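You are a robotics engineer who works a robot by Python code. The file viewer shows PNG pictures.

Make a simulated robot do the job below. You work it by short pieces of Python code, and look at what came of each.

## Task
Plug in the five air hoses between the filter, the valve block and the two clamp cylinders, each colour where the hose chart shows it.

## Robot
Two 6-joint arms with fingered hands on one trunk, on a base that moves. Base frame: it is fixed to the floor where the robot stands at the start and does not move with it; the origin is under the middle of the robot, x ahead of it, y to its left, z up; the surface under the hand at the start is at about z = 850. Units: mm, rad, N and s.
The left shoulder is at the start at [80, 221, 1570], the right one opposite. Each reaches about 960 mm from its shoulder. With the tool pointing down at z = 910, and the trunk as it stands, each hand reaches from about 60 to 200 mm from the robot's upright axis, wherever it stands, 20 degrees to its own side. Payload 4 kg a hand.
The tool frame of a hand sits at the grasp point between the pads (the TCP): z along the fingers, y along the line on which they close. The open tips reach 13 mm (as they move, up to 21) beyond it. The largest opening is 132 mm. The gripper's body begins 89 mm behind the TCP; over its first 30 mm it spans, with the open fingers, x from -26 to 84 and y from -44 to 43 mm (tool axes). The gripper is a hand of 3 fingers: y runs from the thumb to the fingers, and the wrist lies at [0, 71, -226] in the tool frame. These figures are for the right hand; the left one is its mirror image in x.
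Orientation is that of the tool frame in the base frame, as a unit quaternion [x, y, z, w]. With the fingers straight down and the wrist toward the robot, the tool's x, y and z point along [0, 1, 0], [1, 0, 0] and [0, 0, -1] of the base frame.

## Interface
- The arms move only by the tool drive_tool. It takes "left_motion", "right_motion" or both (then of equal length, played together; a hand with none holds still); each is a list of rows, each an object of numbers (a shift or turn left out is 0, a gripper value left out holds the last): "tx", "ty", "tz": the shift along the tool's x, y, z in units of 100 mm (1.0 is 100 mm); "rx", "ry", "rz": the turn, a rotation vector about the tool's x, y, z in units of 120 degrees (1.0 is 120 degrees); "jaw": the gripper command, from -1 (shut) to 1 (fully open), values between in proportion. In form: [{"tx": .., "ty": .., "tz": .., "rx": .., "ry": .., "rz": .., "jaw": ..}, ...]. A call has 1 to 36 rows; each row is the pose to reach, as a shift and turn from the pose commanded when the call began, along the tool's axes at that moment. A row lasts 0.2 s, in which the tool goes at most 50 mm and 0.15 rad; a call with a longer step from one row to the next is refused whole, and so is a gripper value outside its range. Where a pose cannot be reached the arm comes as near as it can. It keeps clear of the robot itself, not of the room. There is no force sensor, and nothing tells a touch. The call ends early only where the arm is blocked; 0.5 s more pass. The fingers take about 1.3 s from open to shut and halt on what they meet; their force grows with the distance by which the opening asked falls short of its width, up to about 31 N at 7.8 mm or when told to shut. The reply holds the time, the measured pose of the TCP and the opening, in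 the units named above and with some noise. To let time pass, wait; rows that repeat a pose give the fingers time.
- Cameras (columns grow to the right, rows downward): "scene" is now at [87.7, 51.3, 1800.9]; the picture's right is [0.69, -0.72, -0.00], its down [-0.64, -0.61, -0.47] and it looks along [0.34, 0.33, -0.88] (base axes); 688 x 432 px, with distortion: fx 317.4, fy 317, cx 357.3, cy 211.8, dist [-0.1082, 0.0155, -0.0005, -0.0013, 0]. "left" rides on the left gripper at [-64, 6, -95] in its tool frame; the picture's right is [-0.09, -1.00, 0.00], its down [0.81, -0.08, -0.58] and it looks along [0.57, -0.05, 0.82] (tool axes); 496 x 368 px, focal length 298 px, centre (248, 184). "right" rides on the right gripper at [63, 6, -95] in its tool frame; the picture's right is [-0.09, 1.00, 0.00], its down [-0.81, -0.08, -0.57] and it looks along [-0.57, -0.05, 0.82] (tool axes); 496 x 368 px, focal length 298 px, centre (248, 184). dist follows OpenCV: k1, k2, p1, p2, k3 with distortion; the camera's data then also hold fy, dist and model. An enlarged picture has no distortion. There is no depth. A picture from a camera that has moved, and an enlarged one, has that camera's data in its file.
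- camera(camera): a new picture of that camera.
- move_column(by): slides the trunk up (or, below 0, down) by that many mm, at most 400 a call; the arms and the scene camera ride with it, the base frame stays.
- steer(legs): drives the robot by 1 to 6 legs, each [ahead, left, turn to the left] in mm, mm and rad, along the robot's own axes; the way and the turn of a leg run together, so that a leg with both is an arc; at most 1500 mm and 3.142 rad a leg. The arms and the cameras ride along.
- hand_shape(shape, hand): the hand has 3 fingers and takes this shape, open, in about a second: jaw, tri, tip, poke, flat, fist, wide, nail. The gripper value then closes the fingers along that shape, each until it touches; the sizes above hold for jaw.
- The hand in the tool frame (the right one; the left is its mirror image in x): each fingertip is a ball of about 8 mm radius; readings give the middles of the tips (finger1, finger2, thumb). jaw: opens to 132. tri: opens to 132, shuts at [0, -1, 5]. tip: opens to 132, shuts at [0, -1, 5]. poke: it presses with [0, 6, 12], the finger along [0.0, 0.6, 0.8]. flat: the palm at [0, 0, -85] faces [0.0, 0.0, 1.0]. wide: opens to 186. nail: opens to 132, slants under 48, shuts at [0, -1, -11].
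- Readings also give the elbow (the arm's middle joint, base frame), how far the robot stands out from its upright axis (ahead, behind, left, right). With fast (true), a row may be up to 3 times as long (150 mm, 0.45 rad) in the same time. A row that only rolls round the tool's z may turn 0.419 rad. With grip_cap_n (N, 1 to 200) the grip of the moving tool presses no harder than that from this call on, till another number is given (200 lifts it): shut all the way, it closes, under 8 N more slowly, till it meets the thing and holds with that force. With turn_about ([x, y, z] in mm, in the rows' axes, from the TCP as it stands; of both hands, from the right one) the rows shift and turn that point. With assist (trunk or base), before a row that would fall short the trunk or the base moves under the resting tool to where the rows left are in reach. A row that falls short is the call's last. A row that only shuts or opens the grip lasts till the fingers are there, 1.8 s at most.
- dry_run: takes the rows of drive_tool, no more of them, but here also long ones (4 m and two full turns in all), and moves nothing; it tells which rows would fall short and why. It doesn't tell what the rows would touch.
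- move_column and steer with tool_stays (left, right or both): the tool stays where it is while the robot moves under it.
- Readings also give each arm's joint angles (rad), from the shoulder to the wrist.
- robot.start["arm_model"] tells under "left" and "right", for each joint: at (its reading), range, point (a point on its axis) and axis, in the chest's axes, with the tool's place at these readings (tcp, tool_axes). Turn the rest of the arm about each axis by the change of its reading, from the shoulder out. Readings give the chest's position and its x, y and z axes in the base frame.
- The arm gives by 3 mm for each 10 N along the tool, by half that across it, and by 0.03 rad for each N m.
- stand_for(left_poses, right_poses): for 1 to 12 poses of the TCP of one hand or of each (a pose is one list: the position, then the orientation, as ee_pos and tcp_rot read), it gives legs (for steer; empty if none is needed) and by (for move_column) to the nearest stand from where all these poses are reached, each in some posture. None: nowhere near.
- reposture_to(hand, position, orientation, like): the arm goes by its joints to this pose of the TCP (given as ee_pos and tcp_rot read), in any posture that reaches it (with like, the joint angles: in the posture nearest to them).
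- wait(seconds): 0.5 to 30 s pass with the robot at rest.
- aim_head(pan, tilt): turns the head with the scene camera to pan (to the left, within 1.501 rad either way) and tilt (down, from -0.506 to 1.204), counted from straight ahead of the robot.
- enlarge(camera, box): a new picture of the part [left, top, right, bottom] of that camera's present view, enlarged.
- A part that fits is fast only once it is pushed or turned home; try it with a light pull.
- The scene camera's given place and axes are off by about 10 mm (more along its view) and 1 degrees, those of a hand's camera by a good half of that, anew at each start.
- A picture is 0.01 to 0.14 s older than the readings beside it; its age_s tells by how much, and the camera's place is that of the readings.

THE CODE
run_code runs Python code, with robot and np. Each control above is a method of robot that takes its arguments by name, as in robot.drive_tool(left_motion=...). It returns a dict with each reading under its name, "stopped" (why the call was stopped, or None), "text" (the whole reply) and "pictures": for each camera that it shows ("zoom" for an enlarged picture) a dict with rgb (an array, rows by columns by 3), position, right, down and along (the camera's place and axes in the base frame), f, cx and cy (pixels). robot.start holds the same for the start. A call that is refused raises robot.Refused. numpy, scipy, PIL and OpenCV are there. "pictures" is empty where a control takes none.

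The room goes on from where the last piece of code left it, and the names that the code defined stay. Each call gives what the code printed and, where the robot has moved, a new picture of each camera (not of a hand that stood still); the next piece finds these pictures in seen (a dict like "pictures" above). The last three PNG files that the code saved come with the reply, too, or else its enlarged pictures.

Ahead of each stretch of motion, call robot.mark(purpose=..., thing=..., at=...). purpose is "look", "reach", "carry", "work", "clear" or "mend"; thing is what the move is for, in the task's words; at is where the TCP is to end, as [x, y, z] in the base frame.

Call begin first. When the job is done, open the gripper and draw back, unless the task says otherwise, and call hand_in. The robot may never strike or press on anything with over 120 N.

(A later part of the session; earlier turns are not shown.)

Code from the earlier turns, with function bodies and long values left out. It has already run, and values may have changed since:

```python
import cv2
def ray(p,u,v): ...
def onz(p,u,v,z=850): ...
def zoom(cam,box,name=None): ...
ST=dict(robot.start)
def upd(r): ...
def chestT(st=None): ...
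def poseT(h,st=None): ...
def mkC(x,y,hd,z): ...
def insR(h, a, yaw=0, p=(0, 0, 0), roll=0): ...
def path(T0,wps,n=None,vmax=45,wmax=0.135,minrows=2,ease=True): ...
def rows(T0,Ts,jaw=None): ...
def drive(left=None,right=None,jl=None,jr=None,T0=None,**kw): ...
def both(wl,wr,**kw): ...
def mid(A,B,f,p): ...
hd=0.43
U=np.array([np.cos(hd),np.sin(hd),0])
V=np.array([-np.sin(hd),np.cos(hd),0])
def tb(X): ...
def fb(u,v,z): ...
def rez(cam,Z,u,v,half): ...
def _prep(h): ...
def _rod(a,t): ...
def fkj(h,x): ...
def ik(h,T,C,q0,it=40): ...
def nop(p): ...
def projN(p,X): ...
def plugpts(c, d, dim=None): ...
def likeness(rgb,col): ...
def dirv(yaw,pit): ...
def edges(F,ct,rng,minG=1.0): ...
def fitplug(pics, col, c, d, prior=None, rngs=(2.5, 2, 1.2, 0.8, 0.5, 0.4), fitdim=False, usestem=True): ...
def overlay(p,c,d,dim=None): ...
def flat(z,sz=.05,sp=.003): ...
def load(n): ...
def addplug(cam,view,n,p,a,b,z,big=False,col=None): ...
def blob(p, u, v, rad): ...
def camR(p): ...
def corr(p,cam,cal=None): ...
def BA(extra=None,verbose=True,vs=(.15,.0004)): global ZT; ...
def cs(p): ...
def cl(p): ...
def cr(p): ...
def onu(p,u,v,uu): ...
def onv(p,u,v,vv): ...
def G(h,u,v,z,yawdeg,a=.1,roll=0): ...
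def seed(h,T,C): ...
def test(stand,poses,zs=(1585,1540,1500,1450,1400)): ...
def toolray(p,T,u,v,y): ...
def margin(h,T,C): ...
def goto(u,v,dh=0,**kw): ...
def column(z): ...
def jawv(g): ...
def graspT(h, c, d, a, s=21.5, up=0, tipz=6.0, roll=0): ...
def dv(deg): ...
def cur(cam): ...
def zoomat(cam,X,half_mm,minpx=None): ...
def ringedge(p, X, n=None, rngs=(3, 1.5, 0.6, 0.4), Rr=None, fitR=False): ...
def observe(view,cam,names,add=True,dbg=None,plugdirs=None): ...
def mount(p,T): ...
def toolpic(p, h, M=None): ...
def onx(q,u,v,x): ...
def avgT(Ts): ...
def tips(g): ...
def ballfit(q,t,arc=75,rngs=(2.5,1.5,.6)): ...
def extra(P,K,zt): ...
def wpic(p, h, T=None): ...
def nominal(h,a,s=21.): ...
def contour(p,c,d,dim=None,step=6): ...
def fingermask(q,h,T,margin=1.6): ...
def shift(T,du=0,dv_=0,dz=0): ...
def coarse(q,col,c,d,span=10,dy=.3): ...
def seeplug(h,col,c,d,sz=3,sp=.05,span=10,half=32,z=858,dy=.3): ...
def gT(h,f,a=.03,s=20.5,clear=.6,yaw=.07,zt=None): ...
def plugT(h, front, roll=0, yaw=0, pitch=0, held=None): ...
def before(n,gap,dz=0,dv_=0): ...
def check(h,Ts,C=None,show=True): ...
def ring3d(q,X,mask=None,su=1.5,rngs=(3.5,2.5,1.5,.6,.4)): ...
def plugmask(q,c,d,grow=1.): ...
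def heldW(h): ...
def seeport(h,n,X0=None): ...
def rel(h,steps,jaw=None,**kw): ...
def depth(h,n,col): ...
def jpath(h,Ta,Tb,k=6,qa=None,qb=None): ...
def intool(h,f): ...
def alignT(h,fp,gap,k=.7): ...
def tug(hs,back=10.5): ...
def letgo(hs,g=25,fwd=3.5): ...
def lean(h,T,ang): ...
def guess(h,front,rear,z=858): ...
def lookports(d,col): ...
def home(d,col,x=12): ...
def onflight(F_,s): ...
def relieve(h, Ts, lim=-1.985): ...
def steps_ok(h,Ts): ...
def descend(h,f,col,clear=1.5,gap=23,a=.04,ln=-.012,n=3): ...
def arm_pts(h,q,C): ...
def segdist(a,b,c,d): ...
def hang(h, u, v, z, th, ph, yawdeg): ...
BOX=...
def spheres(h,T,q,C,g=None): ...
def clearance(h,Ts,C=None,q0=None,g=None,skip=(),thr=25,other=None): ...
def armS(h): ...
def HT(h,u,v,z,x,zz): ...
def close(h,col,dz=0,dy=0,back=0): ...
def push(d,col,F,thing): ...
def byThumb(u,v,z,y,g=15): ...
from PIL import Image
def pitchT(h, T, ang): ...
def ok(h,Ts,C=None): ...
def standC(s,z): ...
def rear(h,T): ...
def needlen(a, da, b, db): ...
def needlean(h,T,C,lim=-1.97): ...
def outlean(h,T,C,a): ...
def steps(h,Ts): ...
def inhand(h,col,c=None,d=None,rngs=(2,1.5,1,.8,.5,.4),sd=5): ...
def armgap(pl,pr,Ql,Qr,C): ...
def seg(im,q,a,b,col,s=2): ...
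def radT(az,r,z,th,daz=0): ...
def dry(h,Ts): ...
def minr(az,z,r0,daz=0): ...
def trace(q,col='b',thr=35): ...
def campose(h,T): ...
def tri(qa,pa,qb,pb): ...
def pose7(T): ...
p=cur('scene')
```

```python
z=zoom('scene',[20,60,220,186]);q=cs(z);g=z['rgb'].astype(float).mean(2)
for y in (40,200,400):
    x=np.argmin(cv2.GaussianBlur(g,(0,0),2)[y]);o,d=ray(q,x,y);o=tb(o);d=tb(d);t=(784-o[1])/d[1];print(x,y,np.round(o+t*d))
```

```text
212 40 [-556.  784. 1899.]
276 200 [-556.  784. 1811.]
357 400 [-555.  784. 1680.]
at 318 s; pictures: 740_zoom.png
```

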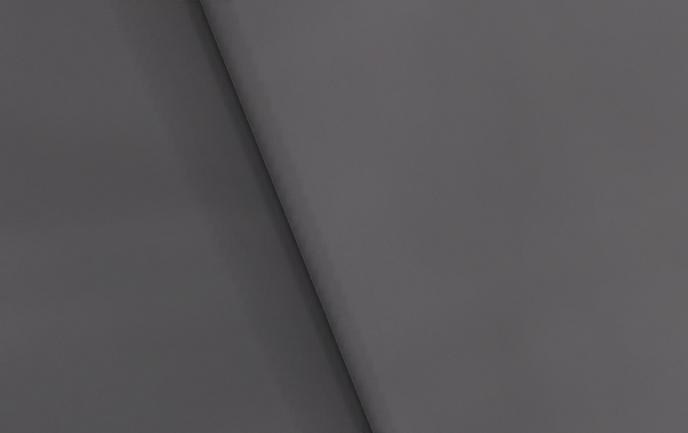

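```python
BOX['rear']=([-1000,-3000,0],[-530,3000,3000])
robot.mark(purpose='mend',thing='blue hose on the floor',at=fb(-120,-270,955).tolist())
r=upd(robot.aim_head(pan=0,tilt=1.0))
r=goto(-100,395,-.1)
p=cur('scene');Image.fromarray((np.clip(p['rgb']/170.,0,1)**.75*255).astype(np.uint8)).resize((1376,864),Image.LANCZOS).save('a.png')
```

```text
base [-97.06 400.3 ] -0.104 None
at 323 s; pictures: scene, right, left, a.png
```

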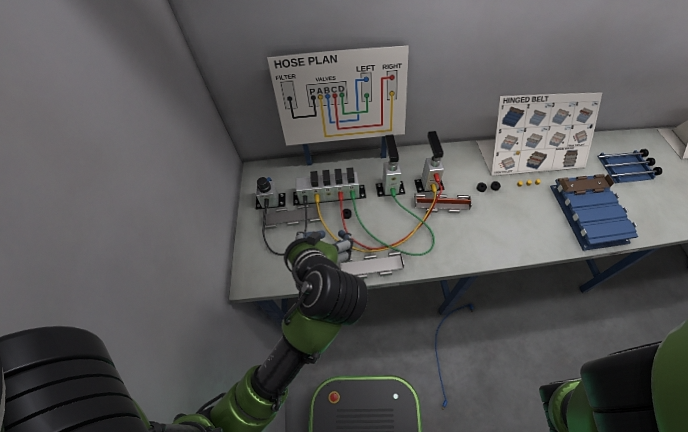

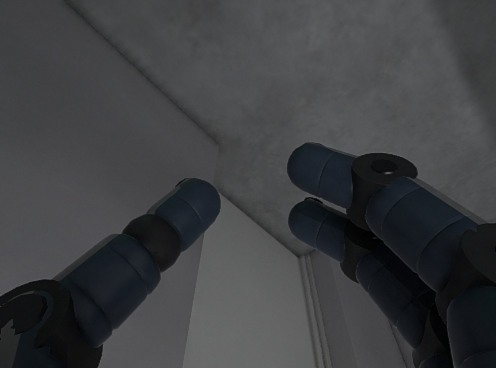

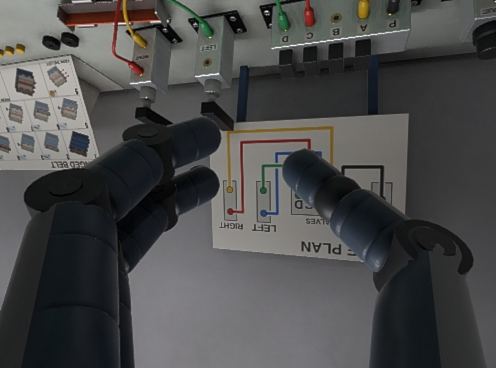

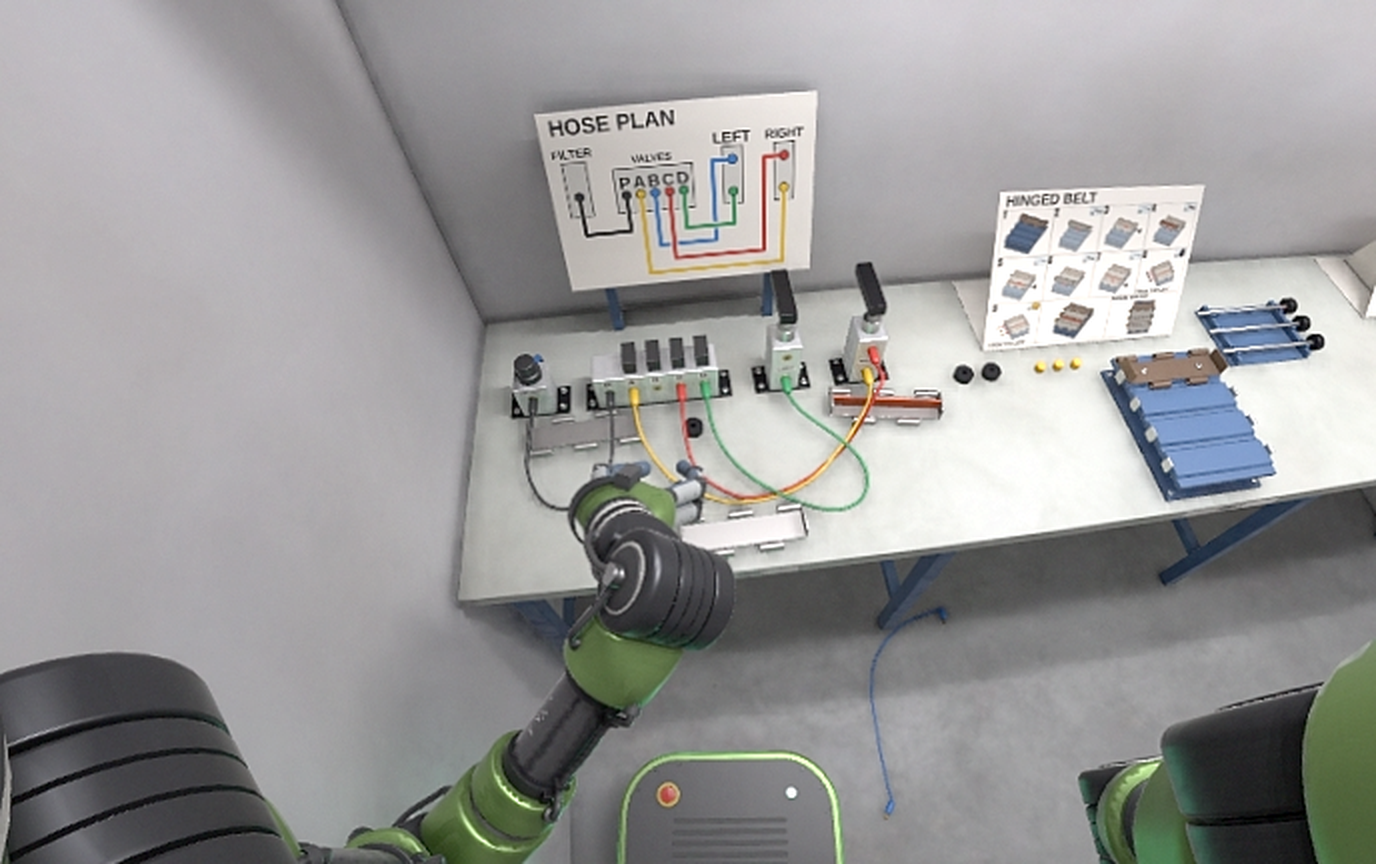

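```python
def bright(a,k=130): return (np.clip(np.asarray(a)/k,0,1)**.75*255).astype(np.uint8)
cur('scene')
z1=zoom('scene',[425,280,495,324]);z2=zoom('scene',[420,380,470,412])
Image.fromarray(np.vstack([bright(z1['rgb'],100),bright(z2['rgb'],110)])).resize((1032,1300),Image.LANCZOS).save('a.png')
z3=zoom('scene',[350,270,590,420]);q=cs(z3);m=trace(q,thr=12)
ys,xs=np.where(m>0)
for y in range(ys.min(),ys.max(),25):
    xx=xs[ys==y]
    if len(xx): print(y,np.round(tb(onz(q,xx.mean(),y,3))),len(xx))
Image.fromarray(bright(z3['rgb'],120)).resize((1376,864),Image.LANCZOS).save('b.png')
```

```text
0 [  570. -1155.     3.] 19
25 [ 546. -828.    3.] 56
50 [ 503. -680.    3.] 72
75 [ 503. -176.    3.] 10
100 [ 440. -221.    3.] 23
125 [ 397. -115.    3.] 4
150 [348. -68.   3.] 4
175 [298. -45.   3.] 3
200 [249. -33.   3.] 3
225 [200. -29.   3.] 3
250 [153. -25.   3.] 3
275 [107. -24.   3.] 3
300 [ 62. -24.   3.] 3
325 [ 19. -26.   3.] 4
350 [-23. -20.   3.] 10
400 [-161. -531.    3.] 2
at 323 s; pictures: a.png, b.png
```

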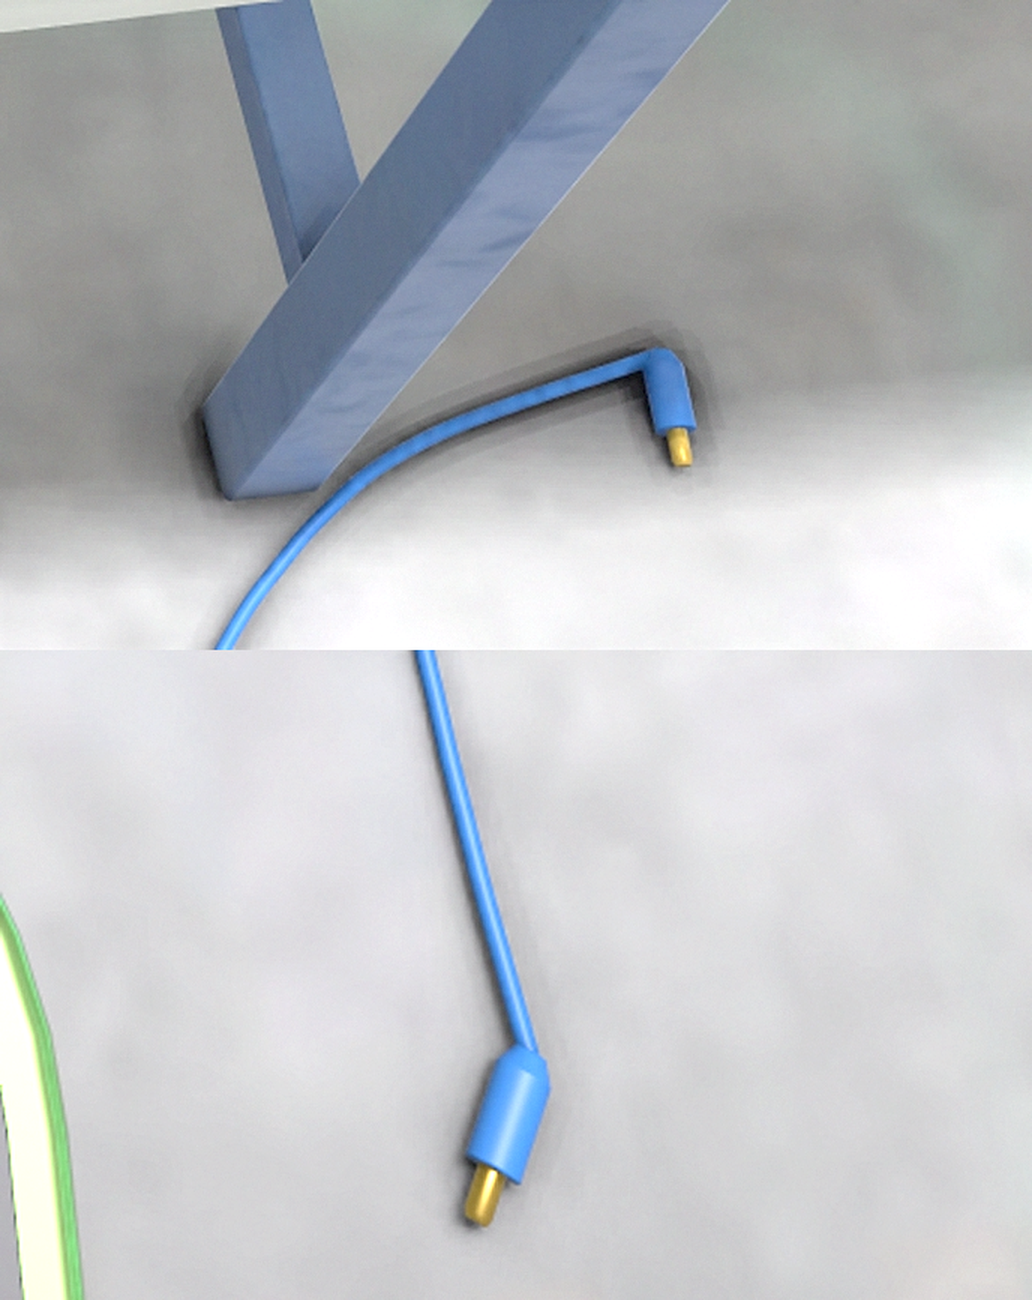

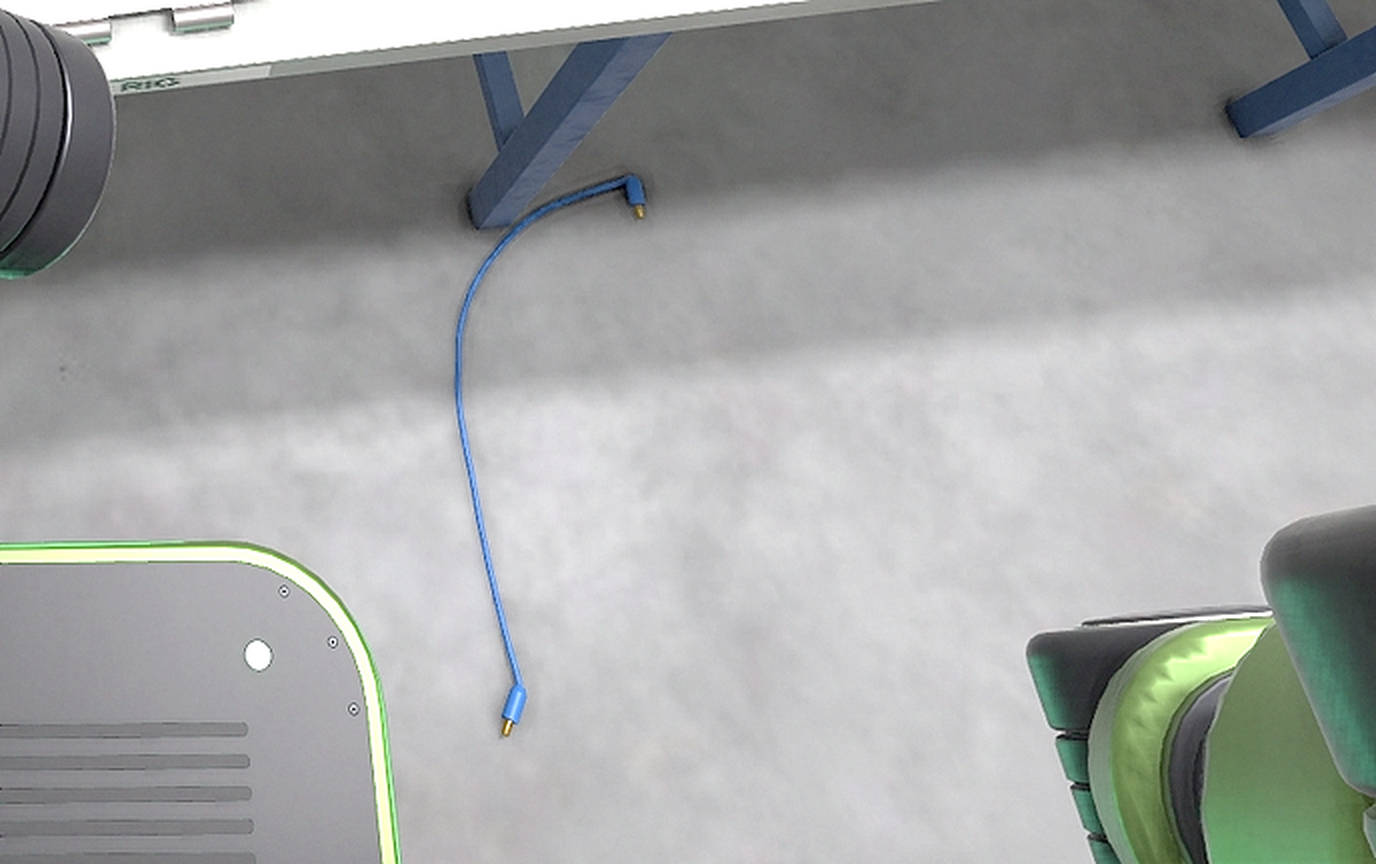

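```python
q1=cs(z1);q2=cs(z2);s=1032/688
Nf=onz(q2,495/s,(1172-650)/s,8);Nr=onz(q2,530/s,(1050-650)/s,8);Mf=onz(q1,676/s,431/s,8);Mr=onz(q1,658/s,350/s,8)
for a,b in((Nf,Nr),(Mf,Mr)): d=tb(a-b);print(np.round(tb(a)),np.round(tb(b)),round(np.degrees(np.arctan2(d[1],d[0]))))
print('leg corners',[np.round(tb(onz(q1,x/s,y/s,0))) for x,y in[(204,412),(228,497),(318,488)]])
q=cs(z3);Ci=np.linalg.inv(chestT())
for h_ in (100,200,300): print(h_,[np.round((Ci@np.r_[onz(q,x/2,y/2,h_),1])[:2]) for x,y in[(100,541),(330,580),(385,690),(400,860)]])
N=dict(c=Nf.copy(),d=(Nf-Nr)/np.linalg.norm(Nf-Nr))
TN=lean('right',gT('right',N,a=.04,s=21,clear=1.4,zt=0),-.012)
for s_ in [(-60,370,-1.57),(-40,390,-1.4),(-20,400,-1.3),(-60,400,-1.2)]:
    g=fb(s_[0],s_[1],0);C=mkC(g[0],g[1],hd+s_[2],760);print(s_,'N in robot frame',np.round((np.linalg.inv(C)@TN[:,3])[:2]))
    test(s_,[('right',TN),('left',G('left',90,-80,14,s_[2]*57.3+80,a=.04))],zs=(760,800))
```

```text
[-40. -10.   8.] [-13. -27.   8.] 147
[ 424. -284.    8.] [ 457. -287.    8.] 175
leg corners [array([456., -98.,   0.]), array([422., -99.,   0.]), array([ 421., -136.,    0.])]
100 [array([253.,  -1.]), array([ 217., -221.]), array([ 127., -263.]), array([  -0., -261.])]
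200 [array([245.,  -1.]), array([ 211., -208.]), array([ 126., -248.]), array([   6., -245.])]
300 [array([236.,  -0.]), array([ 205., -195.]), array([ 126., -232.]), array([  13., -230.])]
(-60, 370, -1.57) N in robot frame [391.  37.]
(-60, 370, -1.57) 760   r el0.82 w-1.58 r0.93  l el0.80 w-1.83 r0.04
(-60, 370, -1.57) 800   r el0.37 w-1.35 r0.78  l el0.23 w-1.50 r0.05
(-40, 390, -1.4) N in robot frame [408. -52.]
(-40, 390, -1.4) 760   r el0.99 w-1.65 r0.92  l el0.26 w-1.61 r0.19 X26
(-40, 390, -1.4) 800   r el0.71 w-1.49 r0.82  l el0.53 w-1.70 r0.20 X42
(-20, 400, -1.3) N in robot frame [ 405. -115.]
(-20, 400, -1.3) 760   r el1.09 w-1.70 r0.88  l el0.03 w-1.51 r0.26 X46
(-20, 400, -1.3) 800   r el0.84 w-1.56 r0.80  l el0.19 w-1.52 r0.27 X75
(-60, 400, -1.2) N in robot frame [ 406. -117.]
(-60, 400, -1.2) 760   r el1.11 w-1.66 r0.95  l el0.16 w-1.58 r0.28 X61
(-60, 400, -1.2) 800   r el0.87 w-1.52 r0.86  l el0.19 w-1.52 r0.28 X83
at 323 s; pictures: none, as the robot has not moved
```

```python
BOX['table']=([348,-2000,760],[930,776,850]);BOX['floor']=([-3000,-3000,-100],[3000,3000,0]);BOX['leg']=([415,-180,0],[470,-90,800]);BOX['leg2']=([400,670,0],[470,730,800])
S1=(-60,352,-1.57);Cn=chestT();ZF=765
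C1=standC(S1,Cn[2,3]);C1l=standC(S1,ZF);M=Cn@np.linalg.inv(C1)
def RG(h,x,y,z,psi,a=.04,C=None):
    # pose given in the robot's own frame (z absolute)
    C=chestT() if C is None else C;hh=np.arctan2(C[1,0],C[0,0]);p=C[:3,3]+np.array([np.cos(hh)*x-np.sin(hh)*y,np.sin(hh)*x+np.cos(hh)*y,0]);p[2]=z
    return insR(h,a,hh+np.radians(psi),p,0)
TRa,qa,a=needlean('right',RG('right',370,-60,950,-118),Cn,-1.96);print(a,np.round(qa,2))
TLa,qb,a=needlean('left',RG('left',400,270,1130,40,a=.2),Cn,-1.96);print(a,np.round(qb,2))
wl=[TLa];wr=jpath('right',poseT('right'),TRa,qb=qa)
pl,pr=both(wl,wr);pl=relieve('left',pl);pr=relieve('right',pr)
Ql=clearance('left',pl,g=24,thr=90);Qr=clearance('right',pr,g=24,thr=90);print(armgap(pl,pr,Ql,Qr,Cn),steps('left',pl),steps('right',pr))
for T in pr[::2]:print(np.round(tb(T[:3,3])))
x0,y0,_=tb(Cn[:3,3]);h0=np.arctan2(Cn[1,0],Cn[0,0])-hd
for f in (.25,.5,.75,1):
    C=standC((x0+(S1[0]-x0)*f,y0+(S1[1]-y0)*f,h0+(S1[2]-h0)*f),Cn[2,3]);K=C@np.linalg.inv(Cn)
    clearance('left',[K@pl[-1]],C=C,q0=Ql[-1],g=24,thr=120);clearance('right',[K@pr[-1]],C=C,q0=Qr[-1],g=24,thr=120)
for z_ in (1300,1100,900,ZF):
    C=standC(S1,z_);K=C@np.linalg.inv(Cn)
    clearance('left',[K@pl[-1]],C=C,q0=Ql[-1],g=24,thr=120);clearance('right',[K@pr[-1]],C=C,q0=Qr[-1],g=24,thr=120)
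```

```text
0.16 [-0.35 -0.08  0.    1.7   0.53 -1.95  0.92]
0.5 [-0.21 -0.34  0.    2.34 -0.77 -1.95 -0.73]
left n 22 ikerr 0.0 elbow 2.34 2.44 q4 -1.0 -0.77 wrist -1.95 -1.77 roll -1.19 -0.73 | near: [(('elbow', 'side'), (42, 9)), (('upper', 'side'), (74, 10))]
right n 22 ikerr 0.0 elbow 1.31 1.7 q4 -0.59 0.53 wrist -1.95 -1.9 roll -1.01 0.92 | near: [(('tip', 'table'), (74, 14))]
[227, 229, 232, 234, 236, 235, 234, 234, 235, 236, 238, 241, 245, 250, 255, 260, 268, 259, 229, 200, 179, 171] (np.float64(10.9), 0.046) (np.float64(43.5), 0.05)
[-102. -276.  952.]
[ -15. -279.  947.]
[  70. -265.  943.]
[ 150. -232.  940.]
[ 221. -181.  939.]
[ 278. -116.  939.]
[312. -36. 939.]
[338.  47. 940.]
[335. 134. 942.]
[311. 217. 945.]
[273. 282. 949.]
left n 1 ikerr 0.0 elbow 2.34 2.34 q4 -0.77 -0.77 wrist -1.95 -1.95 roll -0.73 -0.73 | near: [(('elbow', 'side'), (98, 0))]
right n 1 ikerr 0.0 elbow 1.7 1.7 q4 0.53 0.53 wrist -1.95 -1.95 roll 0.92 0.92 | near: []
left n 1 ikerr 0.0 elbow 2.34 2.34 q4 -0.77 -0.77 wrist -1.95 -1.95 roll -0.73 -0.73 | near: []
right n 1 ikerr 0.0 elbow 1.7 1.7 q4 0.53 0.53 wrist -1.95 -1.95 roll 0.92 0.92 | near: []
left n 1 ikerr 0.0 elbow 2.34 2.34 q4 -0.77 -0.77 wrist -1.95 -1.95 roll -0.73 -0.73 | near: []
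right n 1 ikerr 0.0 elbow 1.7 1.7 q4 0.53 0.53 wrist -1.95 -1.95 roll 0.92 0.92 | near: []
left n 1 ikerr 0.0 elbow 2.34 2.34 q4 -0.77 -0.77 wrist -1.95 -1.95 roll -0.73 -0.73 | near: []
right n 1 ikerr 0.0 elbow 1.7 1.7 q4 0.53 0.53 wrist -1.95 -1.95 roll 0.92 0.92 | near: []
left n 1 ikerr 0.0 elbow 2.34 2.34 q4 -0.77 -0.77 wrist -1.95 -1.95 roll -0.73 -0.73 | near: [(('finger', 'table'), (101, 0)), (('elbow', 'table'), (104, 0)), (('tip', 'table'), (113, 0))]
right n 1 ikerr 0.0 elbow 1.7 1.7 q4 0.53 0.53 wrist -1.95 -1.95 roll 0.92 0.92 | near: []
left n 1 ikerr 0.0 elbow 2.34 2.34 q4 -0.77 -0.77 wrist -1.95 -1.95 roll -0.73 -0.73 | near: [(('elbow', 'table'), (86, 0)), (('upper', 'table'), (105, 0))]
right n 1 ikerr 0.0 elbow 1.7 1.7 q4 0.53 0.53 wrist -1.95 -1.95 roll 0.92 0.92 | near: []
left n 1 ikerr 0.0 elbow 2.34 2.34 q4 -0.77 -0.77 wrist -1.95 -1.95 roll -0.73 -0.73 | near: [(('upper', 'table'), (108, 0))]
right n 1 ikerr 0.0 elbow 1.7 1.7 q4 0.53 0.53 wrist -1.95 -1.95 roll 0.92 0.92 | near: []
left n 1 ikerr 0.0 elbow 2.34 2.34 q4 -0.77 -0.77 wrist -1.95 -1.95 roll -0.73 -0.73 | near: []
right n 1 ikerr 0.0 elbow 1.7 1.7 q4 0.53 0.53 wrist -1.95 -1.95 roll 0.92 0.92 | near: []
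at 323 s; pictures: none, as the robot has not moved
```

```python
S1=(-55,358,-1.5)
assert ok('left',pl) and ok('right',pr)
robot.mark(purpose='mend',thing='blue hose on the floor',at=TN[:3,3].tolist())
r=drive(pl,pr,jawv(24),jawv(24))
r=goto(*S1)
p=cur('scene');Image.fromarray(bright(p['rgb'],170)).resize((1376,864),Image.LANCZOS).save('a.png')
```

```text
t 328.3 stopped None
  left [39.9, 700.9, 1129.9] gap 24.0 q [-0.227, -0.36, 0.0, 2.356, -0.78, -1.948, -0.712]
  right [117.7, 379.2, 953.2] gap 24.0 q [-0.346, -0.096, 0.0, 1.717, 0.536, -1.95, 0.925]
  err left [-1.38  2.03 -0.1 ] [-0.002, 0.003, 0.002]
  err right [-0.83  2.56  3.2 ] [-0.0, -0.003, 0.001]
base [-53.75 349.86] -1.523 None
at 332 s; pictures: scene, right, left, a.png
```

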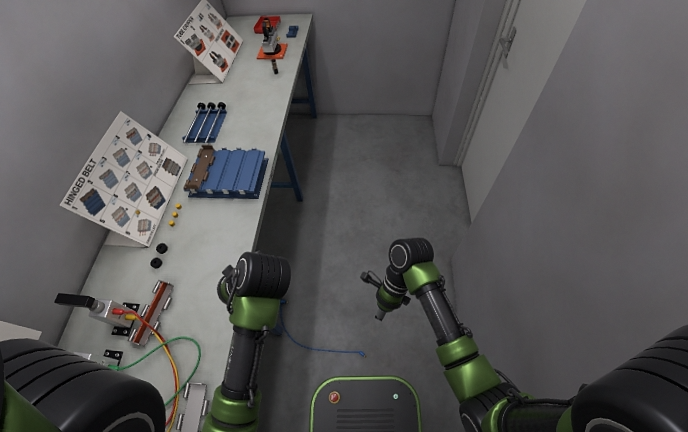

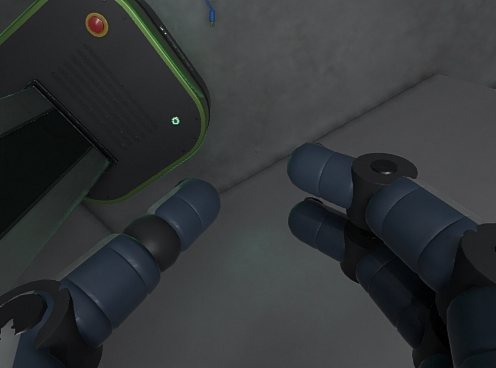

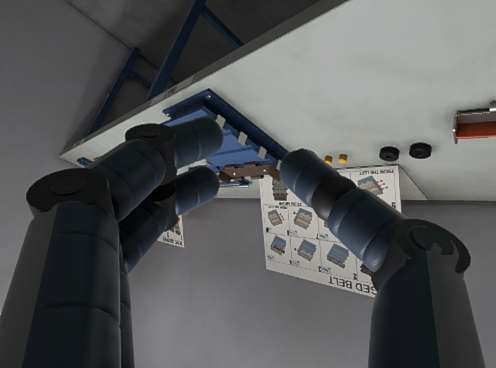

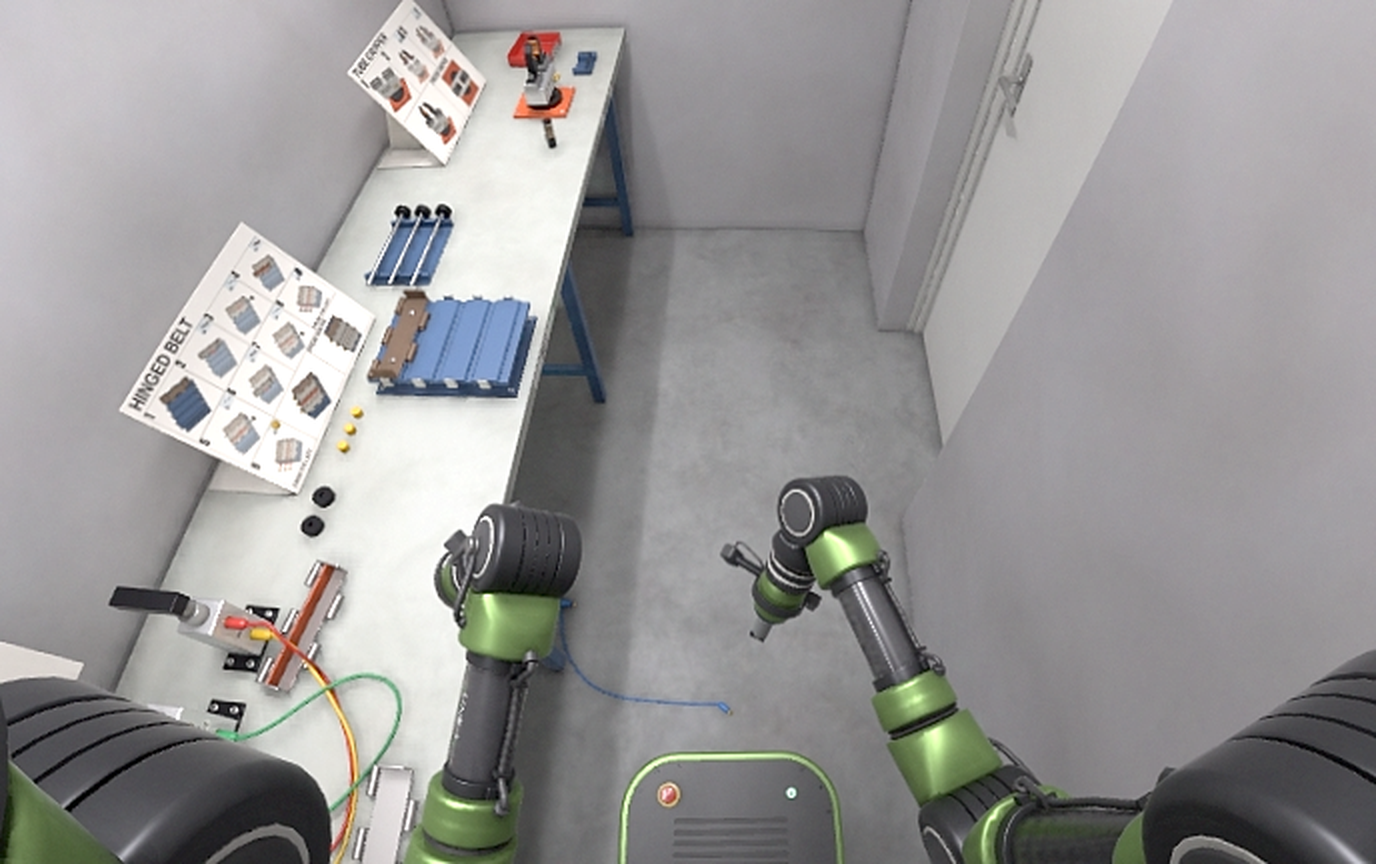

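```python
Cn=chestT()
for z_ in (1300,1100,900,786):
    C=Cn.copy();C[2,3]=z_;K=C@np.linalg.inv(Cn)
    clearance('left',[K@poseT('left')],C=C,g=24,thr=110);clearance('right',[K@poseT('right')],C=C,g=24,thr=110)
r=upd(robot.move_column(by=-400.));print(ST['chest position'],r['stopped'])
if not r['stopped']:
    r=upd(robot.move_column(by=-400.));print(ST['chest position'],r['stopped'])
print(tb(poseT('right')[:3,3]),tb(poseT('left')[:3,3]),ST['trunk travel left (down, up)'])
p=cur('scene');Image.fromarray(bright(p['rgb'],150)).resize((1376,864),Image.LANCZOS).save('a.png')
```

```text
left n 1 ikerr 0.0 elbow 2.34 2.34 q4 -0.77 -0.77 wrist -1.94 -1.94 roll -0.72 -0.72 | near: [(('finger', 'table'), (82, 0)), (('tip', 'table'), (91, 0)), (('elbow', 'table'), (101, 0))]
right n 1 ikerr 0.0 elbow 1.7 1.7 q4 0.54 0.54 wrist -1.94 -1.94 roll 0.92 0.92 | near: []
left n 1 ikerr 0.0 elbow 2.34 2.34 q4 -0.77 -0.77 wrist -1.94 -1.94 roll -0.72 -0.72 | near: [(('elbow', 'table'), (82, 0)), (('upper', 'table'), (99, 0)), (('palm', 'table'), (102, 0)), (('box', 'table'), (106, 0)), (('finger', 'table'), (110, 0))]
right n 1 ikerr 0.0 elbow 1.7 1.7 q4 0.54 0.54 wrist -1.94 -1.94 roll 0.92 0.92 | near: []
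left n 1 ikerr 0.0 elbow 2.34 2.34 q4 -0.77 -0.77 wrist -1.94 -1.94 roll -0.72 -0.72 | near: [(('upper', 'table'), (101, 0))]
right n 1 ikerr 0.0 elbow 1.7 1.7 q4 0.54 0.54 wrist -1.94 -1.94 roll 0.92 0.92 | near: []
left n 1 ikerr 0.0 elbow 2.34 2.34 q4 -0.77 -0.77 wrist -1.94 -1.94 roll -0.72 -0.72 | near: []
right n 1 ikerr 0.0 elbow 1.7 1.7 q4 0.54 0.54 wrist -1.94 -1.94 roll 0.92 0.92 | near: []
[-197.1, 296.1, 1183.7] None
[-196.8, 295.2, 780.1] None
[-99.02 -22.8  153.7 ] [231.61 -35.92 330.1 ] [-33.0, 807.0]
at 343 s; pictures: scene, right, left, a.png
```

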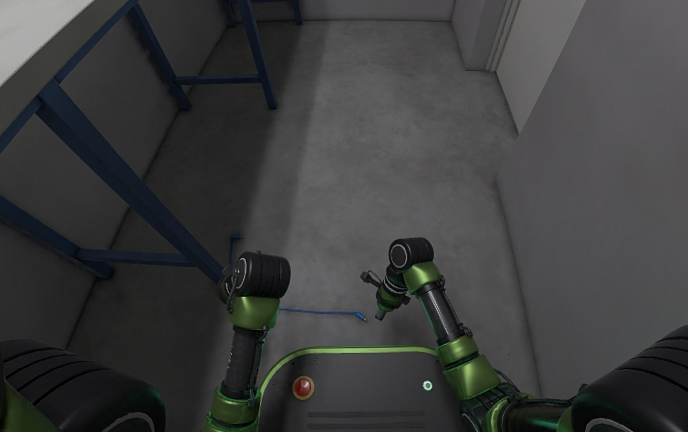

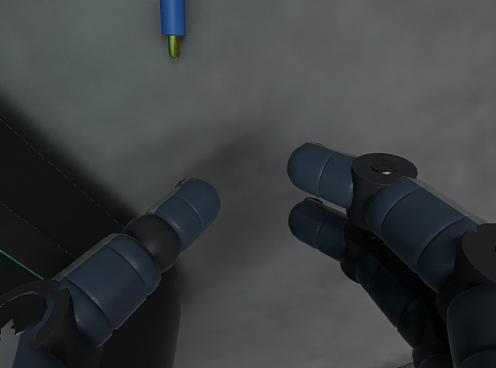

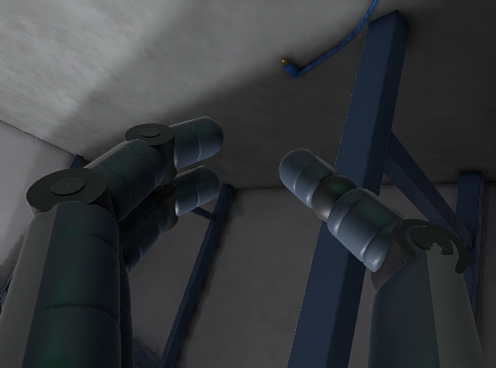

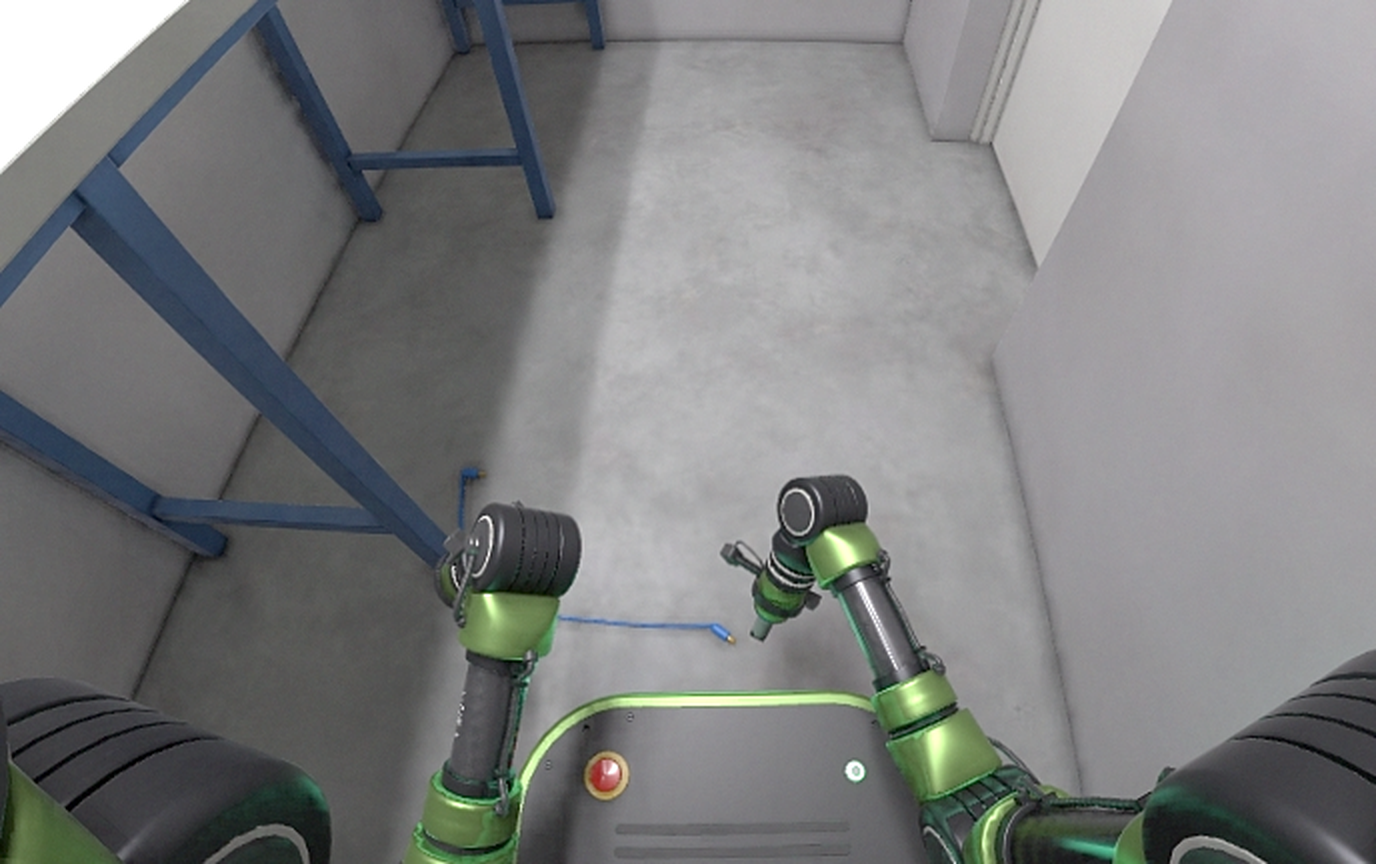

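```python
c,d=guess('right',(173.5,33),(172,2),z=8);print(np.round(tb(c),1),np.degrees(np.arctan2(d@V,d@U)))
Ns=seeplug('scene','b',c,N['d'],sz=.05,sp=.003,half=40,z=8,span=25)
Image.fromarray(Ns['im']).save('a.png')
z3=zoom('scene',[190,200,520,407]);q=cs(z3);Ci=np.linalg.inv(chestT());Image.fromarray(bright(z3['rgb'],130)).resize((1376,864),Image.LANCZOS).save('b.png')
qr=wpic(cur('right'),'right')
print('base edge at floor',[np.round((Ci@np.r_[onz(qr,x,y,0),1])[:2]) for x,y in[(0,90),(60,150),(130,218)]])
ql=wpic(cur('left'),'left')
print('leg foot',[np.round(tb(onz(ql,x,y,0))) for x,y in[(370,22),(398,10),(410,28)]],'M',np.round(tb(onz(ql,286,64,8))),np.round(tb(onz(ql,297,75,8))))
print(tb(chestT()[:3,3]),np.round((Ci@np.r_[c,1])[:2]))
```

```text
[-35.9 -10.8   8. ] 145.44267923876433
scene b at [-38.74  -7.51   7.99] yaw 145.3 pitch 0.1 inl 0.58
base edge at floor [array([232.,  44.]), array([229., -12.]), array([226., -94.])]
leg foot [array([ 419., -130.,    0.]), array([420., -94.,   0.]), array([453., -91.,  -0.])] M [ 419. -279.    8.] [ 450. -278.    8.]
[-55.82 350.37 780.1 ] [363.   3.]
at 343 s; pictures: a.png, b.png
```

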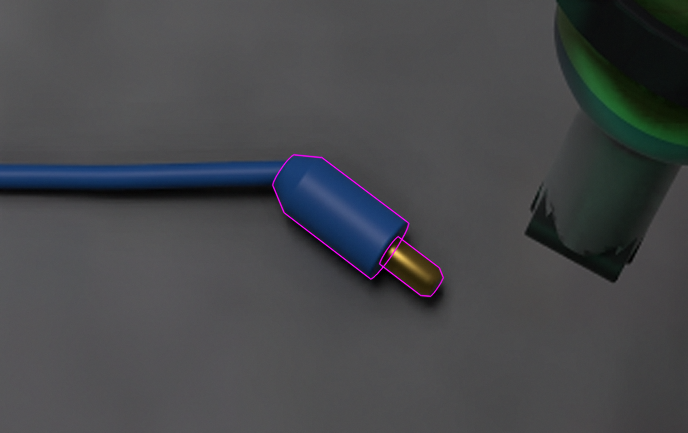

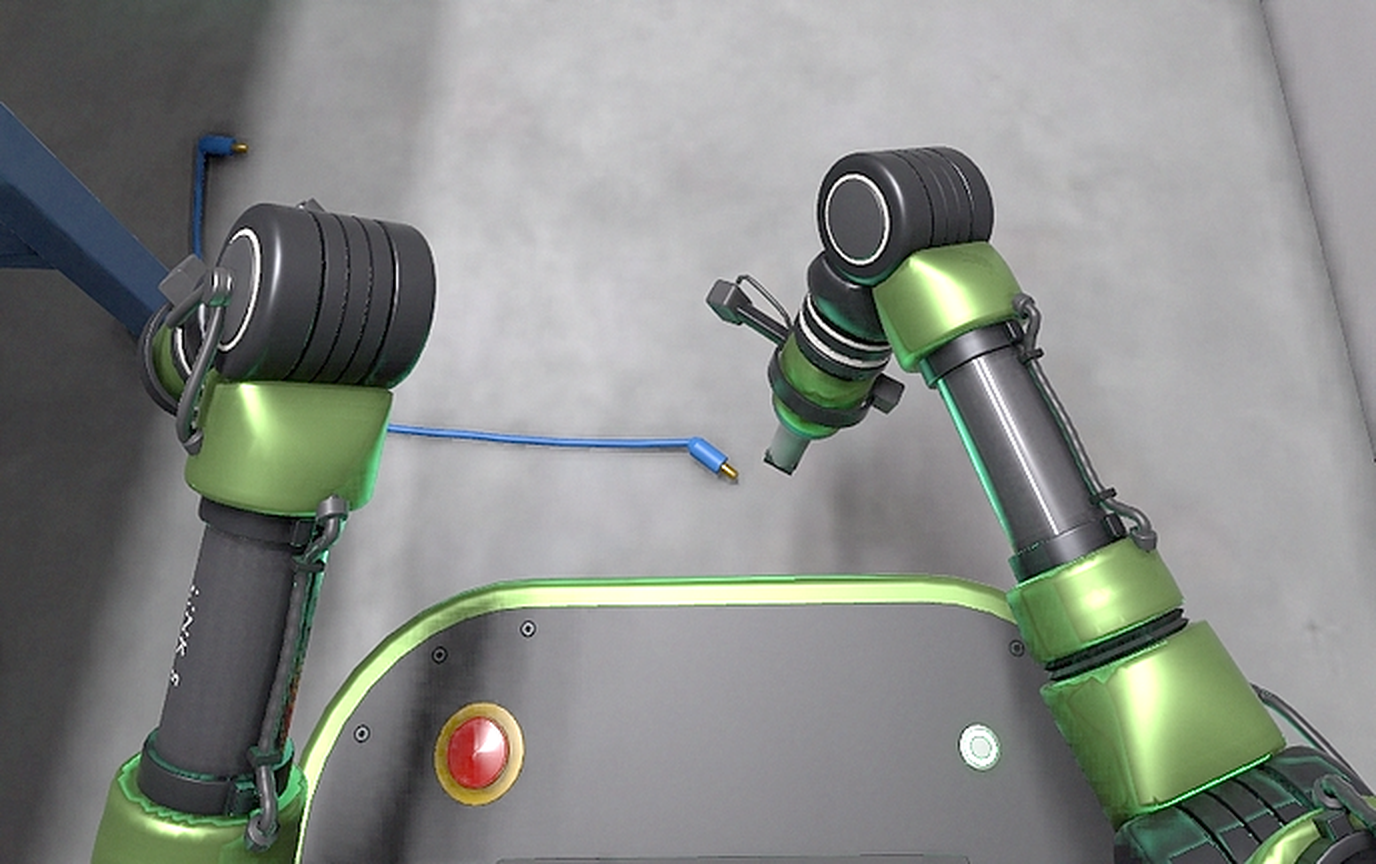

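```python
N=dict(c=c.copy(),d=dv(145.4))
TN=lean('right',gT('right',N,a=.04,s=21,clear=1.4,zt=0),-.012)
R0=poseT('right');pr=relieve('right',path(R0,[mid(R0,TN,.75,TN[:3,3]+fb(-8,0,60)),shift(TN,0,0,20)]))
Qr=clearance('right',pr+[TN],g=23,thr=60,other=[armS('left')]*(len(pr)+1));print(steps('right',pr))
r=robot.dry_run(right_motion=rows(poseT('right'),pr+[TN],None));print(r['text'][:200])
assert ok('right',pr) and 'every row is in reach' in r['text']
robot.mark(purpose='reach',thing='blue hose',at=TN[:3,3].tolist())
r=drive(right=pr,jr=jawv(22))
N=seeplug('right','b',N['c'],N['d'],span=8,z=8);intool('right',N);Image.fromarray(N['im']).save('a.png')
```

```text
right n 6 ikerr 0.0 elbow 0.84 1.63 q4 0.55 0.61 wrist -1.91 -1.52 roll 0.95 1.05 | near: [(('tip', 'floor'), (1, 5)), (('finger', 'floor'), (20, 5))]
(np.float64(41.7), 0.058)
every row is in reach
right fingertips at the last pose, as now bent (base frame): [[2.0, -48.0, 8.0], [-22.0, -45.0, 9.0], [-6.0, -7.0, 10.0]]
t 345.5 stopped None
  left [224.7, 64.5, 330.0] gap 24.0 q [-0.225, -0.358, 0.0, 2.356, -0.78, -1.948, -0.716]
  right [-7.6, -26.9, 33.9] gap 21.1 q [-0.524, 0.206, 0.0, 0.983, 0.602, -1.587, 1.002]
  err right [-0.37  1.29 -0.98] [-0.002, -0.003, -0.004]
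right b at [-38.08  -8.38   9.31] yaw 145.0 pitch 0.4 inl 0.95
right front [-22.67  -0.79  25.58] yaw -0.08 axis [ 0.06 25.19] [ 1.02 24.76] [ 1.99 24.32] tips over table: by plug 19.03 tip z 20.21
at 345 s; pictures: scene, right, a.png
```

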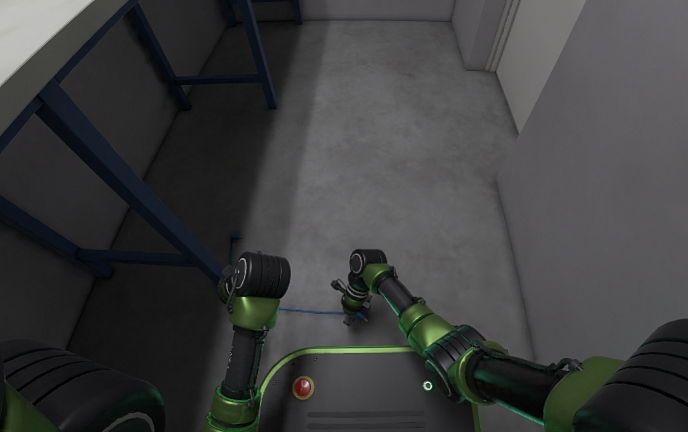

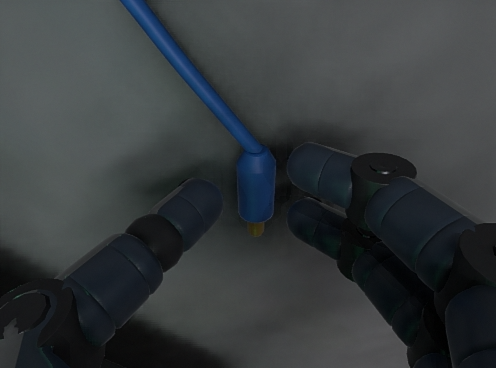

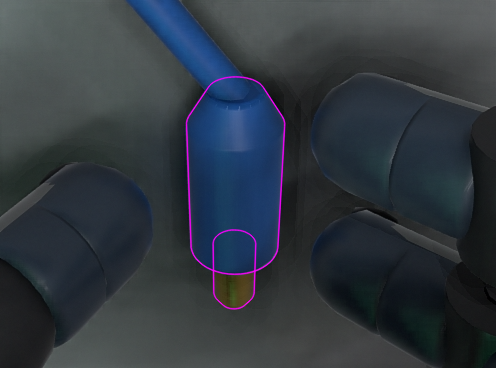

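```python
def descendF(h,f,col,zt=0.,clear=1.0,gap=22,n=3):
    # blue plugs fit about 1.2 mm too near, so the fit is redone at the known height
    g=seeplug(h,col,f['c'],f['d'],sz=.05,sp=.003,span=2.5,z=zt+8.2)
    T=lean(h,gT(h,g,a=.04,s=21,clear=clear,zt=zt),-.012)
    p=path(poseT(h),[T],n=n);assert ok(h,p)
    drive(**{h:p},jl=jawv(gap),jr=jawv(gap))
    f=seeplug(h,col,g['c'],g['d'],span=2.5,z=zt+8);intool(h,f)
    g=seeplug(h,col,f['c'],f['d'],sz=.05,sp=.003,span=2.5,z=zt+8.2);intool(h,g)
    Image.fromarray(np.hstack([f['im'],g['im']])).save('a.png');return g
N=descendF('right',N,'b')
```

```text
right b at [-38.88  -7.84   8.29] yaw 144.9 pitch 0.2 inl 0.77
t 346.6 stopped None
  left [224.7, 64.4, 330.0] gap 24.0 q [-0.225, -0.358, 0.0, 2.356, -0.78, -1.948, -0.716]
  right [-10.8, -28.8, 14.9] gap 21.2 q [-0.515, 0.232, 0.0, 0.883, 0.609, -1.524, 0.962]
  err right [ 0.38 -1.93  0.42] [0.006, 0.003, 0.003]
right b at [-38.59  -9.53   9.32] yaw 145.1 pitch -0.3 inl 0.95
right front [-20.42  -1.56   6.37] yaw -0.063 axis [-1.03  6.01] [-0.28  5.49] [0.48 4.97] tips over table: by plug -0.24 tip z 1.13
right b at [-39.39  -8.96   8.31] yaw 144.9 pitch 0.2 inl 0.74
right front [-21.36  -1.62   7.42] yaw -0.066 axis [-1.   7.1] [-0.2   6.68] [0.59 6.27] tips over table: by plug 0.87 tip z 1.13
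at 347 s; pictures: scene, right, a.png
```

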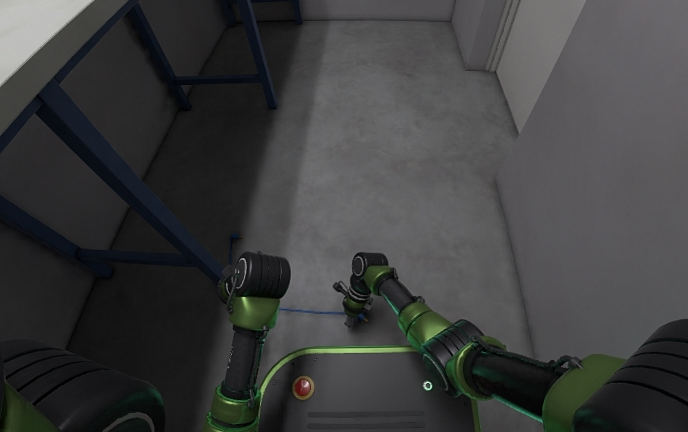

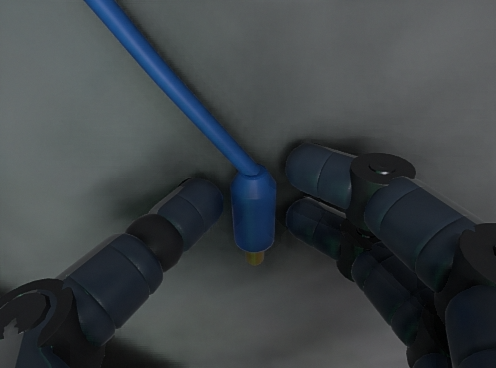

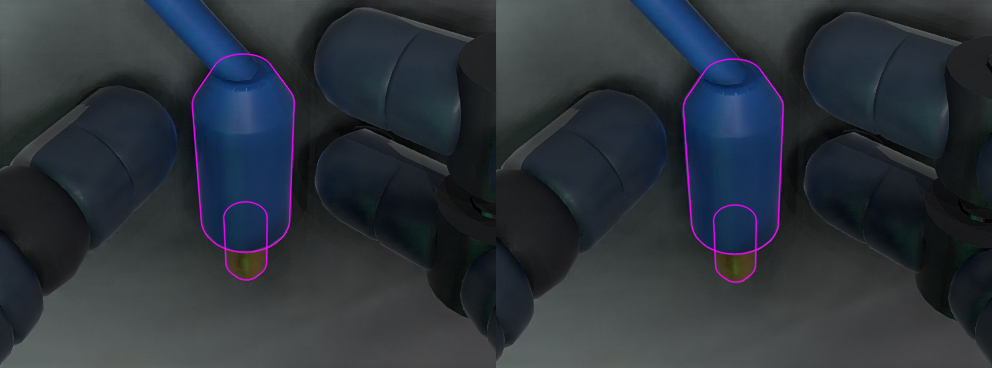

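```python
close('right','b',dz=0,dy=-.6,back=0)
```

```text
t 348.6 stopped None
  left [224.7, 64.4, 330.0] gap 24.0 q [-0.225, -0.358, 0.0, 2.356, -0.78, -1.948, -0.716]
  right [-10.5, -28.6, 15.2] gap 9.9 q [-0.515, 0.229, 0.0, 0.89, 0.609, -1.522, 0.965]
  err right [ 0.23 -0.4   0.29] [-0.006, 0.0, 0.0]
[[12.2, 11.5, 5.2], [-11.9, 14.3, 5.3], [0.5, -10.4, 3.0]]
right front [-21.11   0.3    6.97] pitch a 0.032 yaw -0.09 axis at front finger/thumb/rear [1.12 6.68] [2.2  6.29] [3.29 5.91] inl 0.88 40
at 349 s; pictures: scene, right, a.png
```

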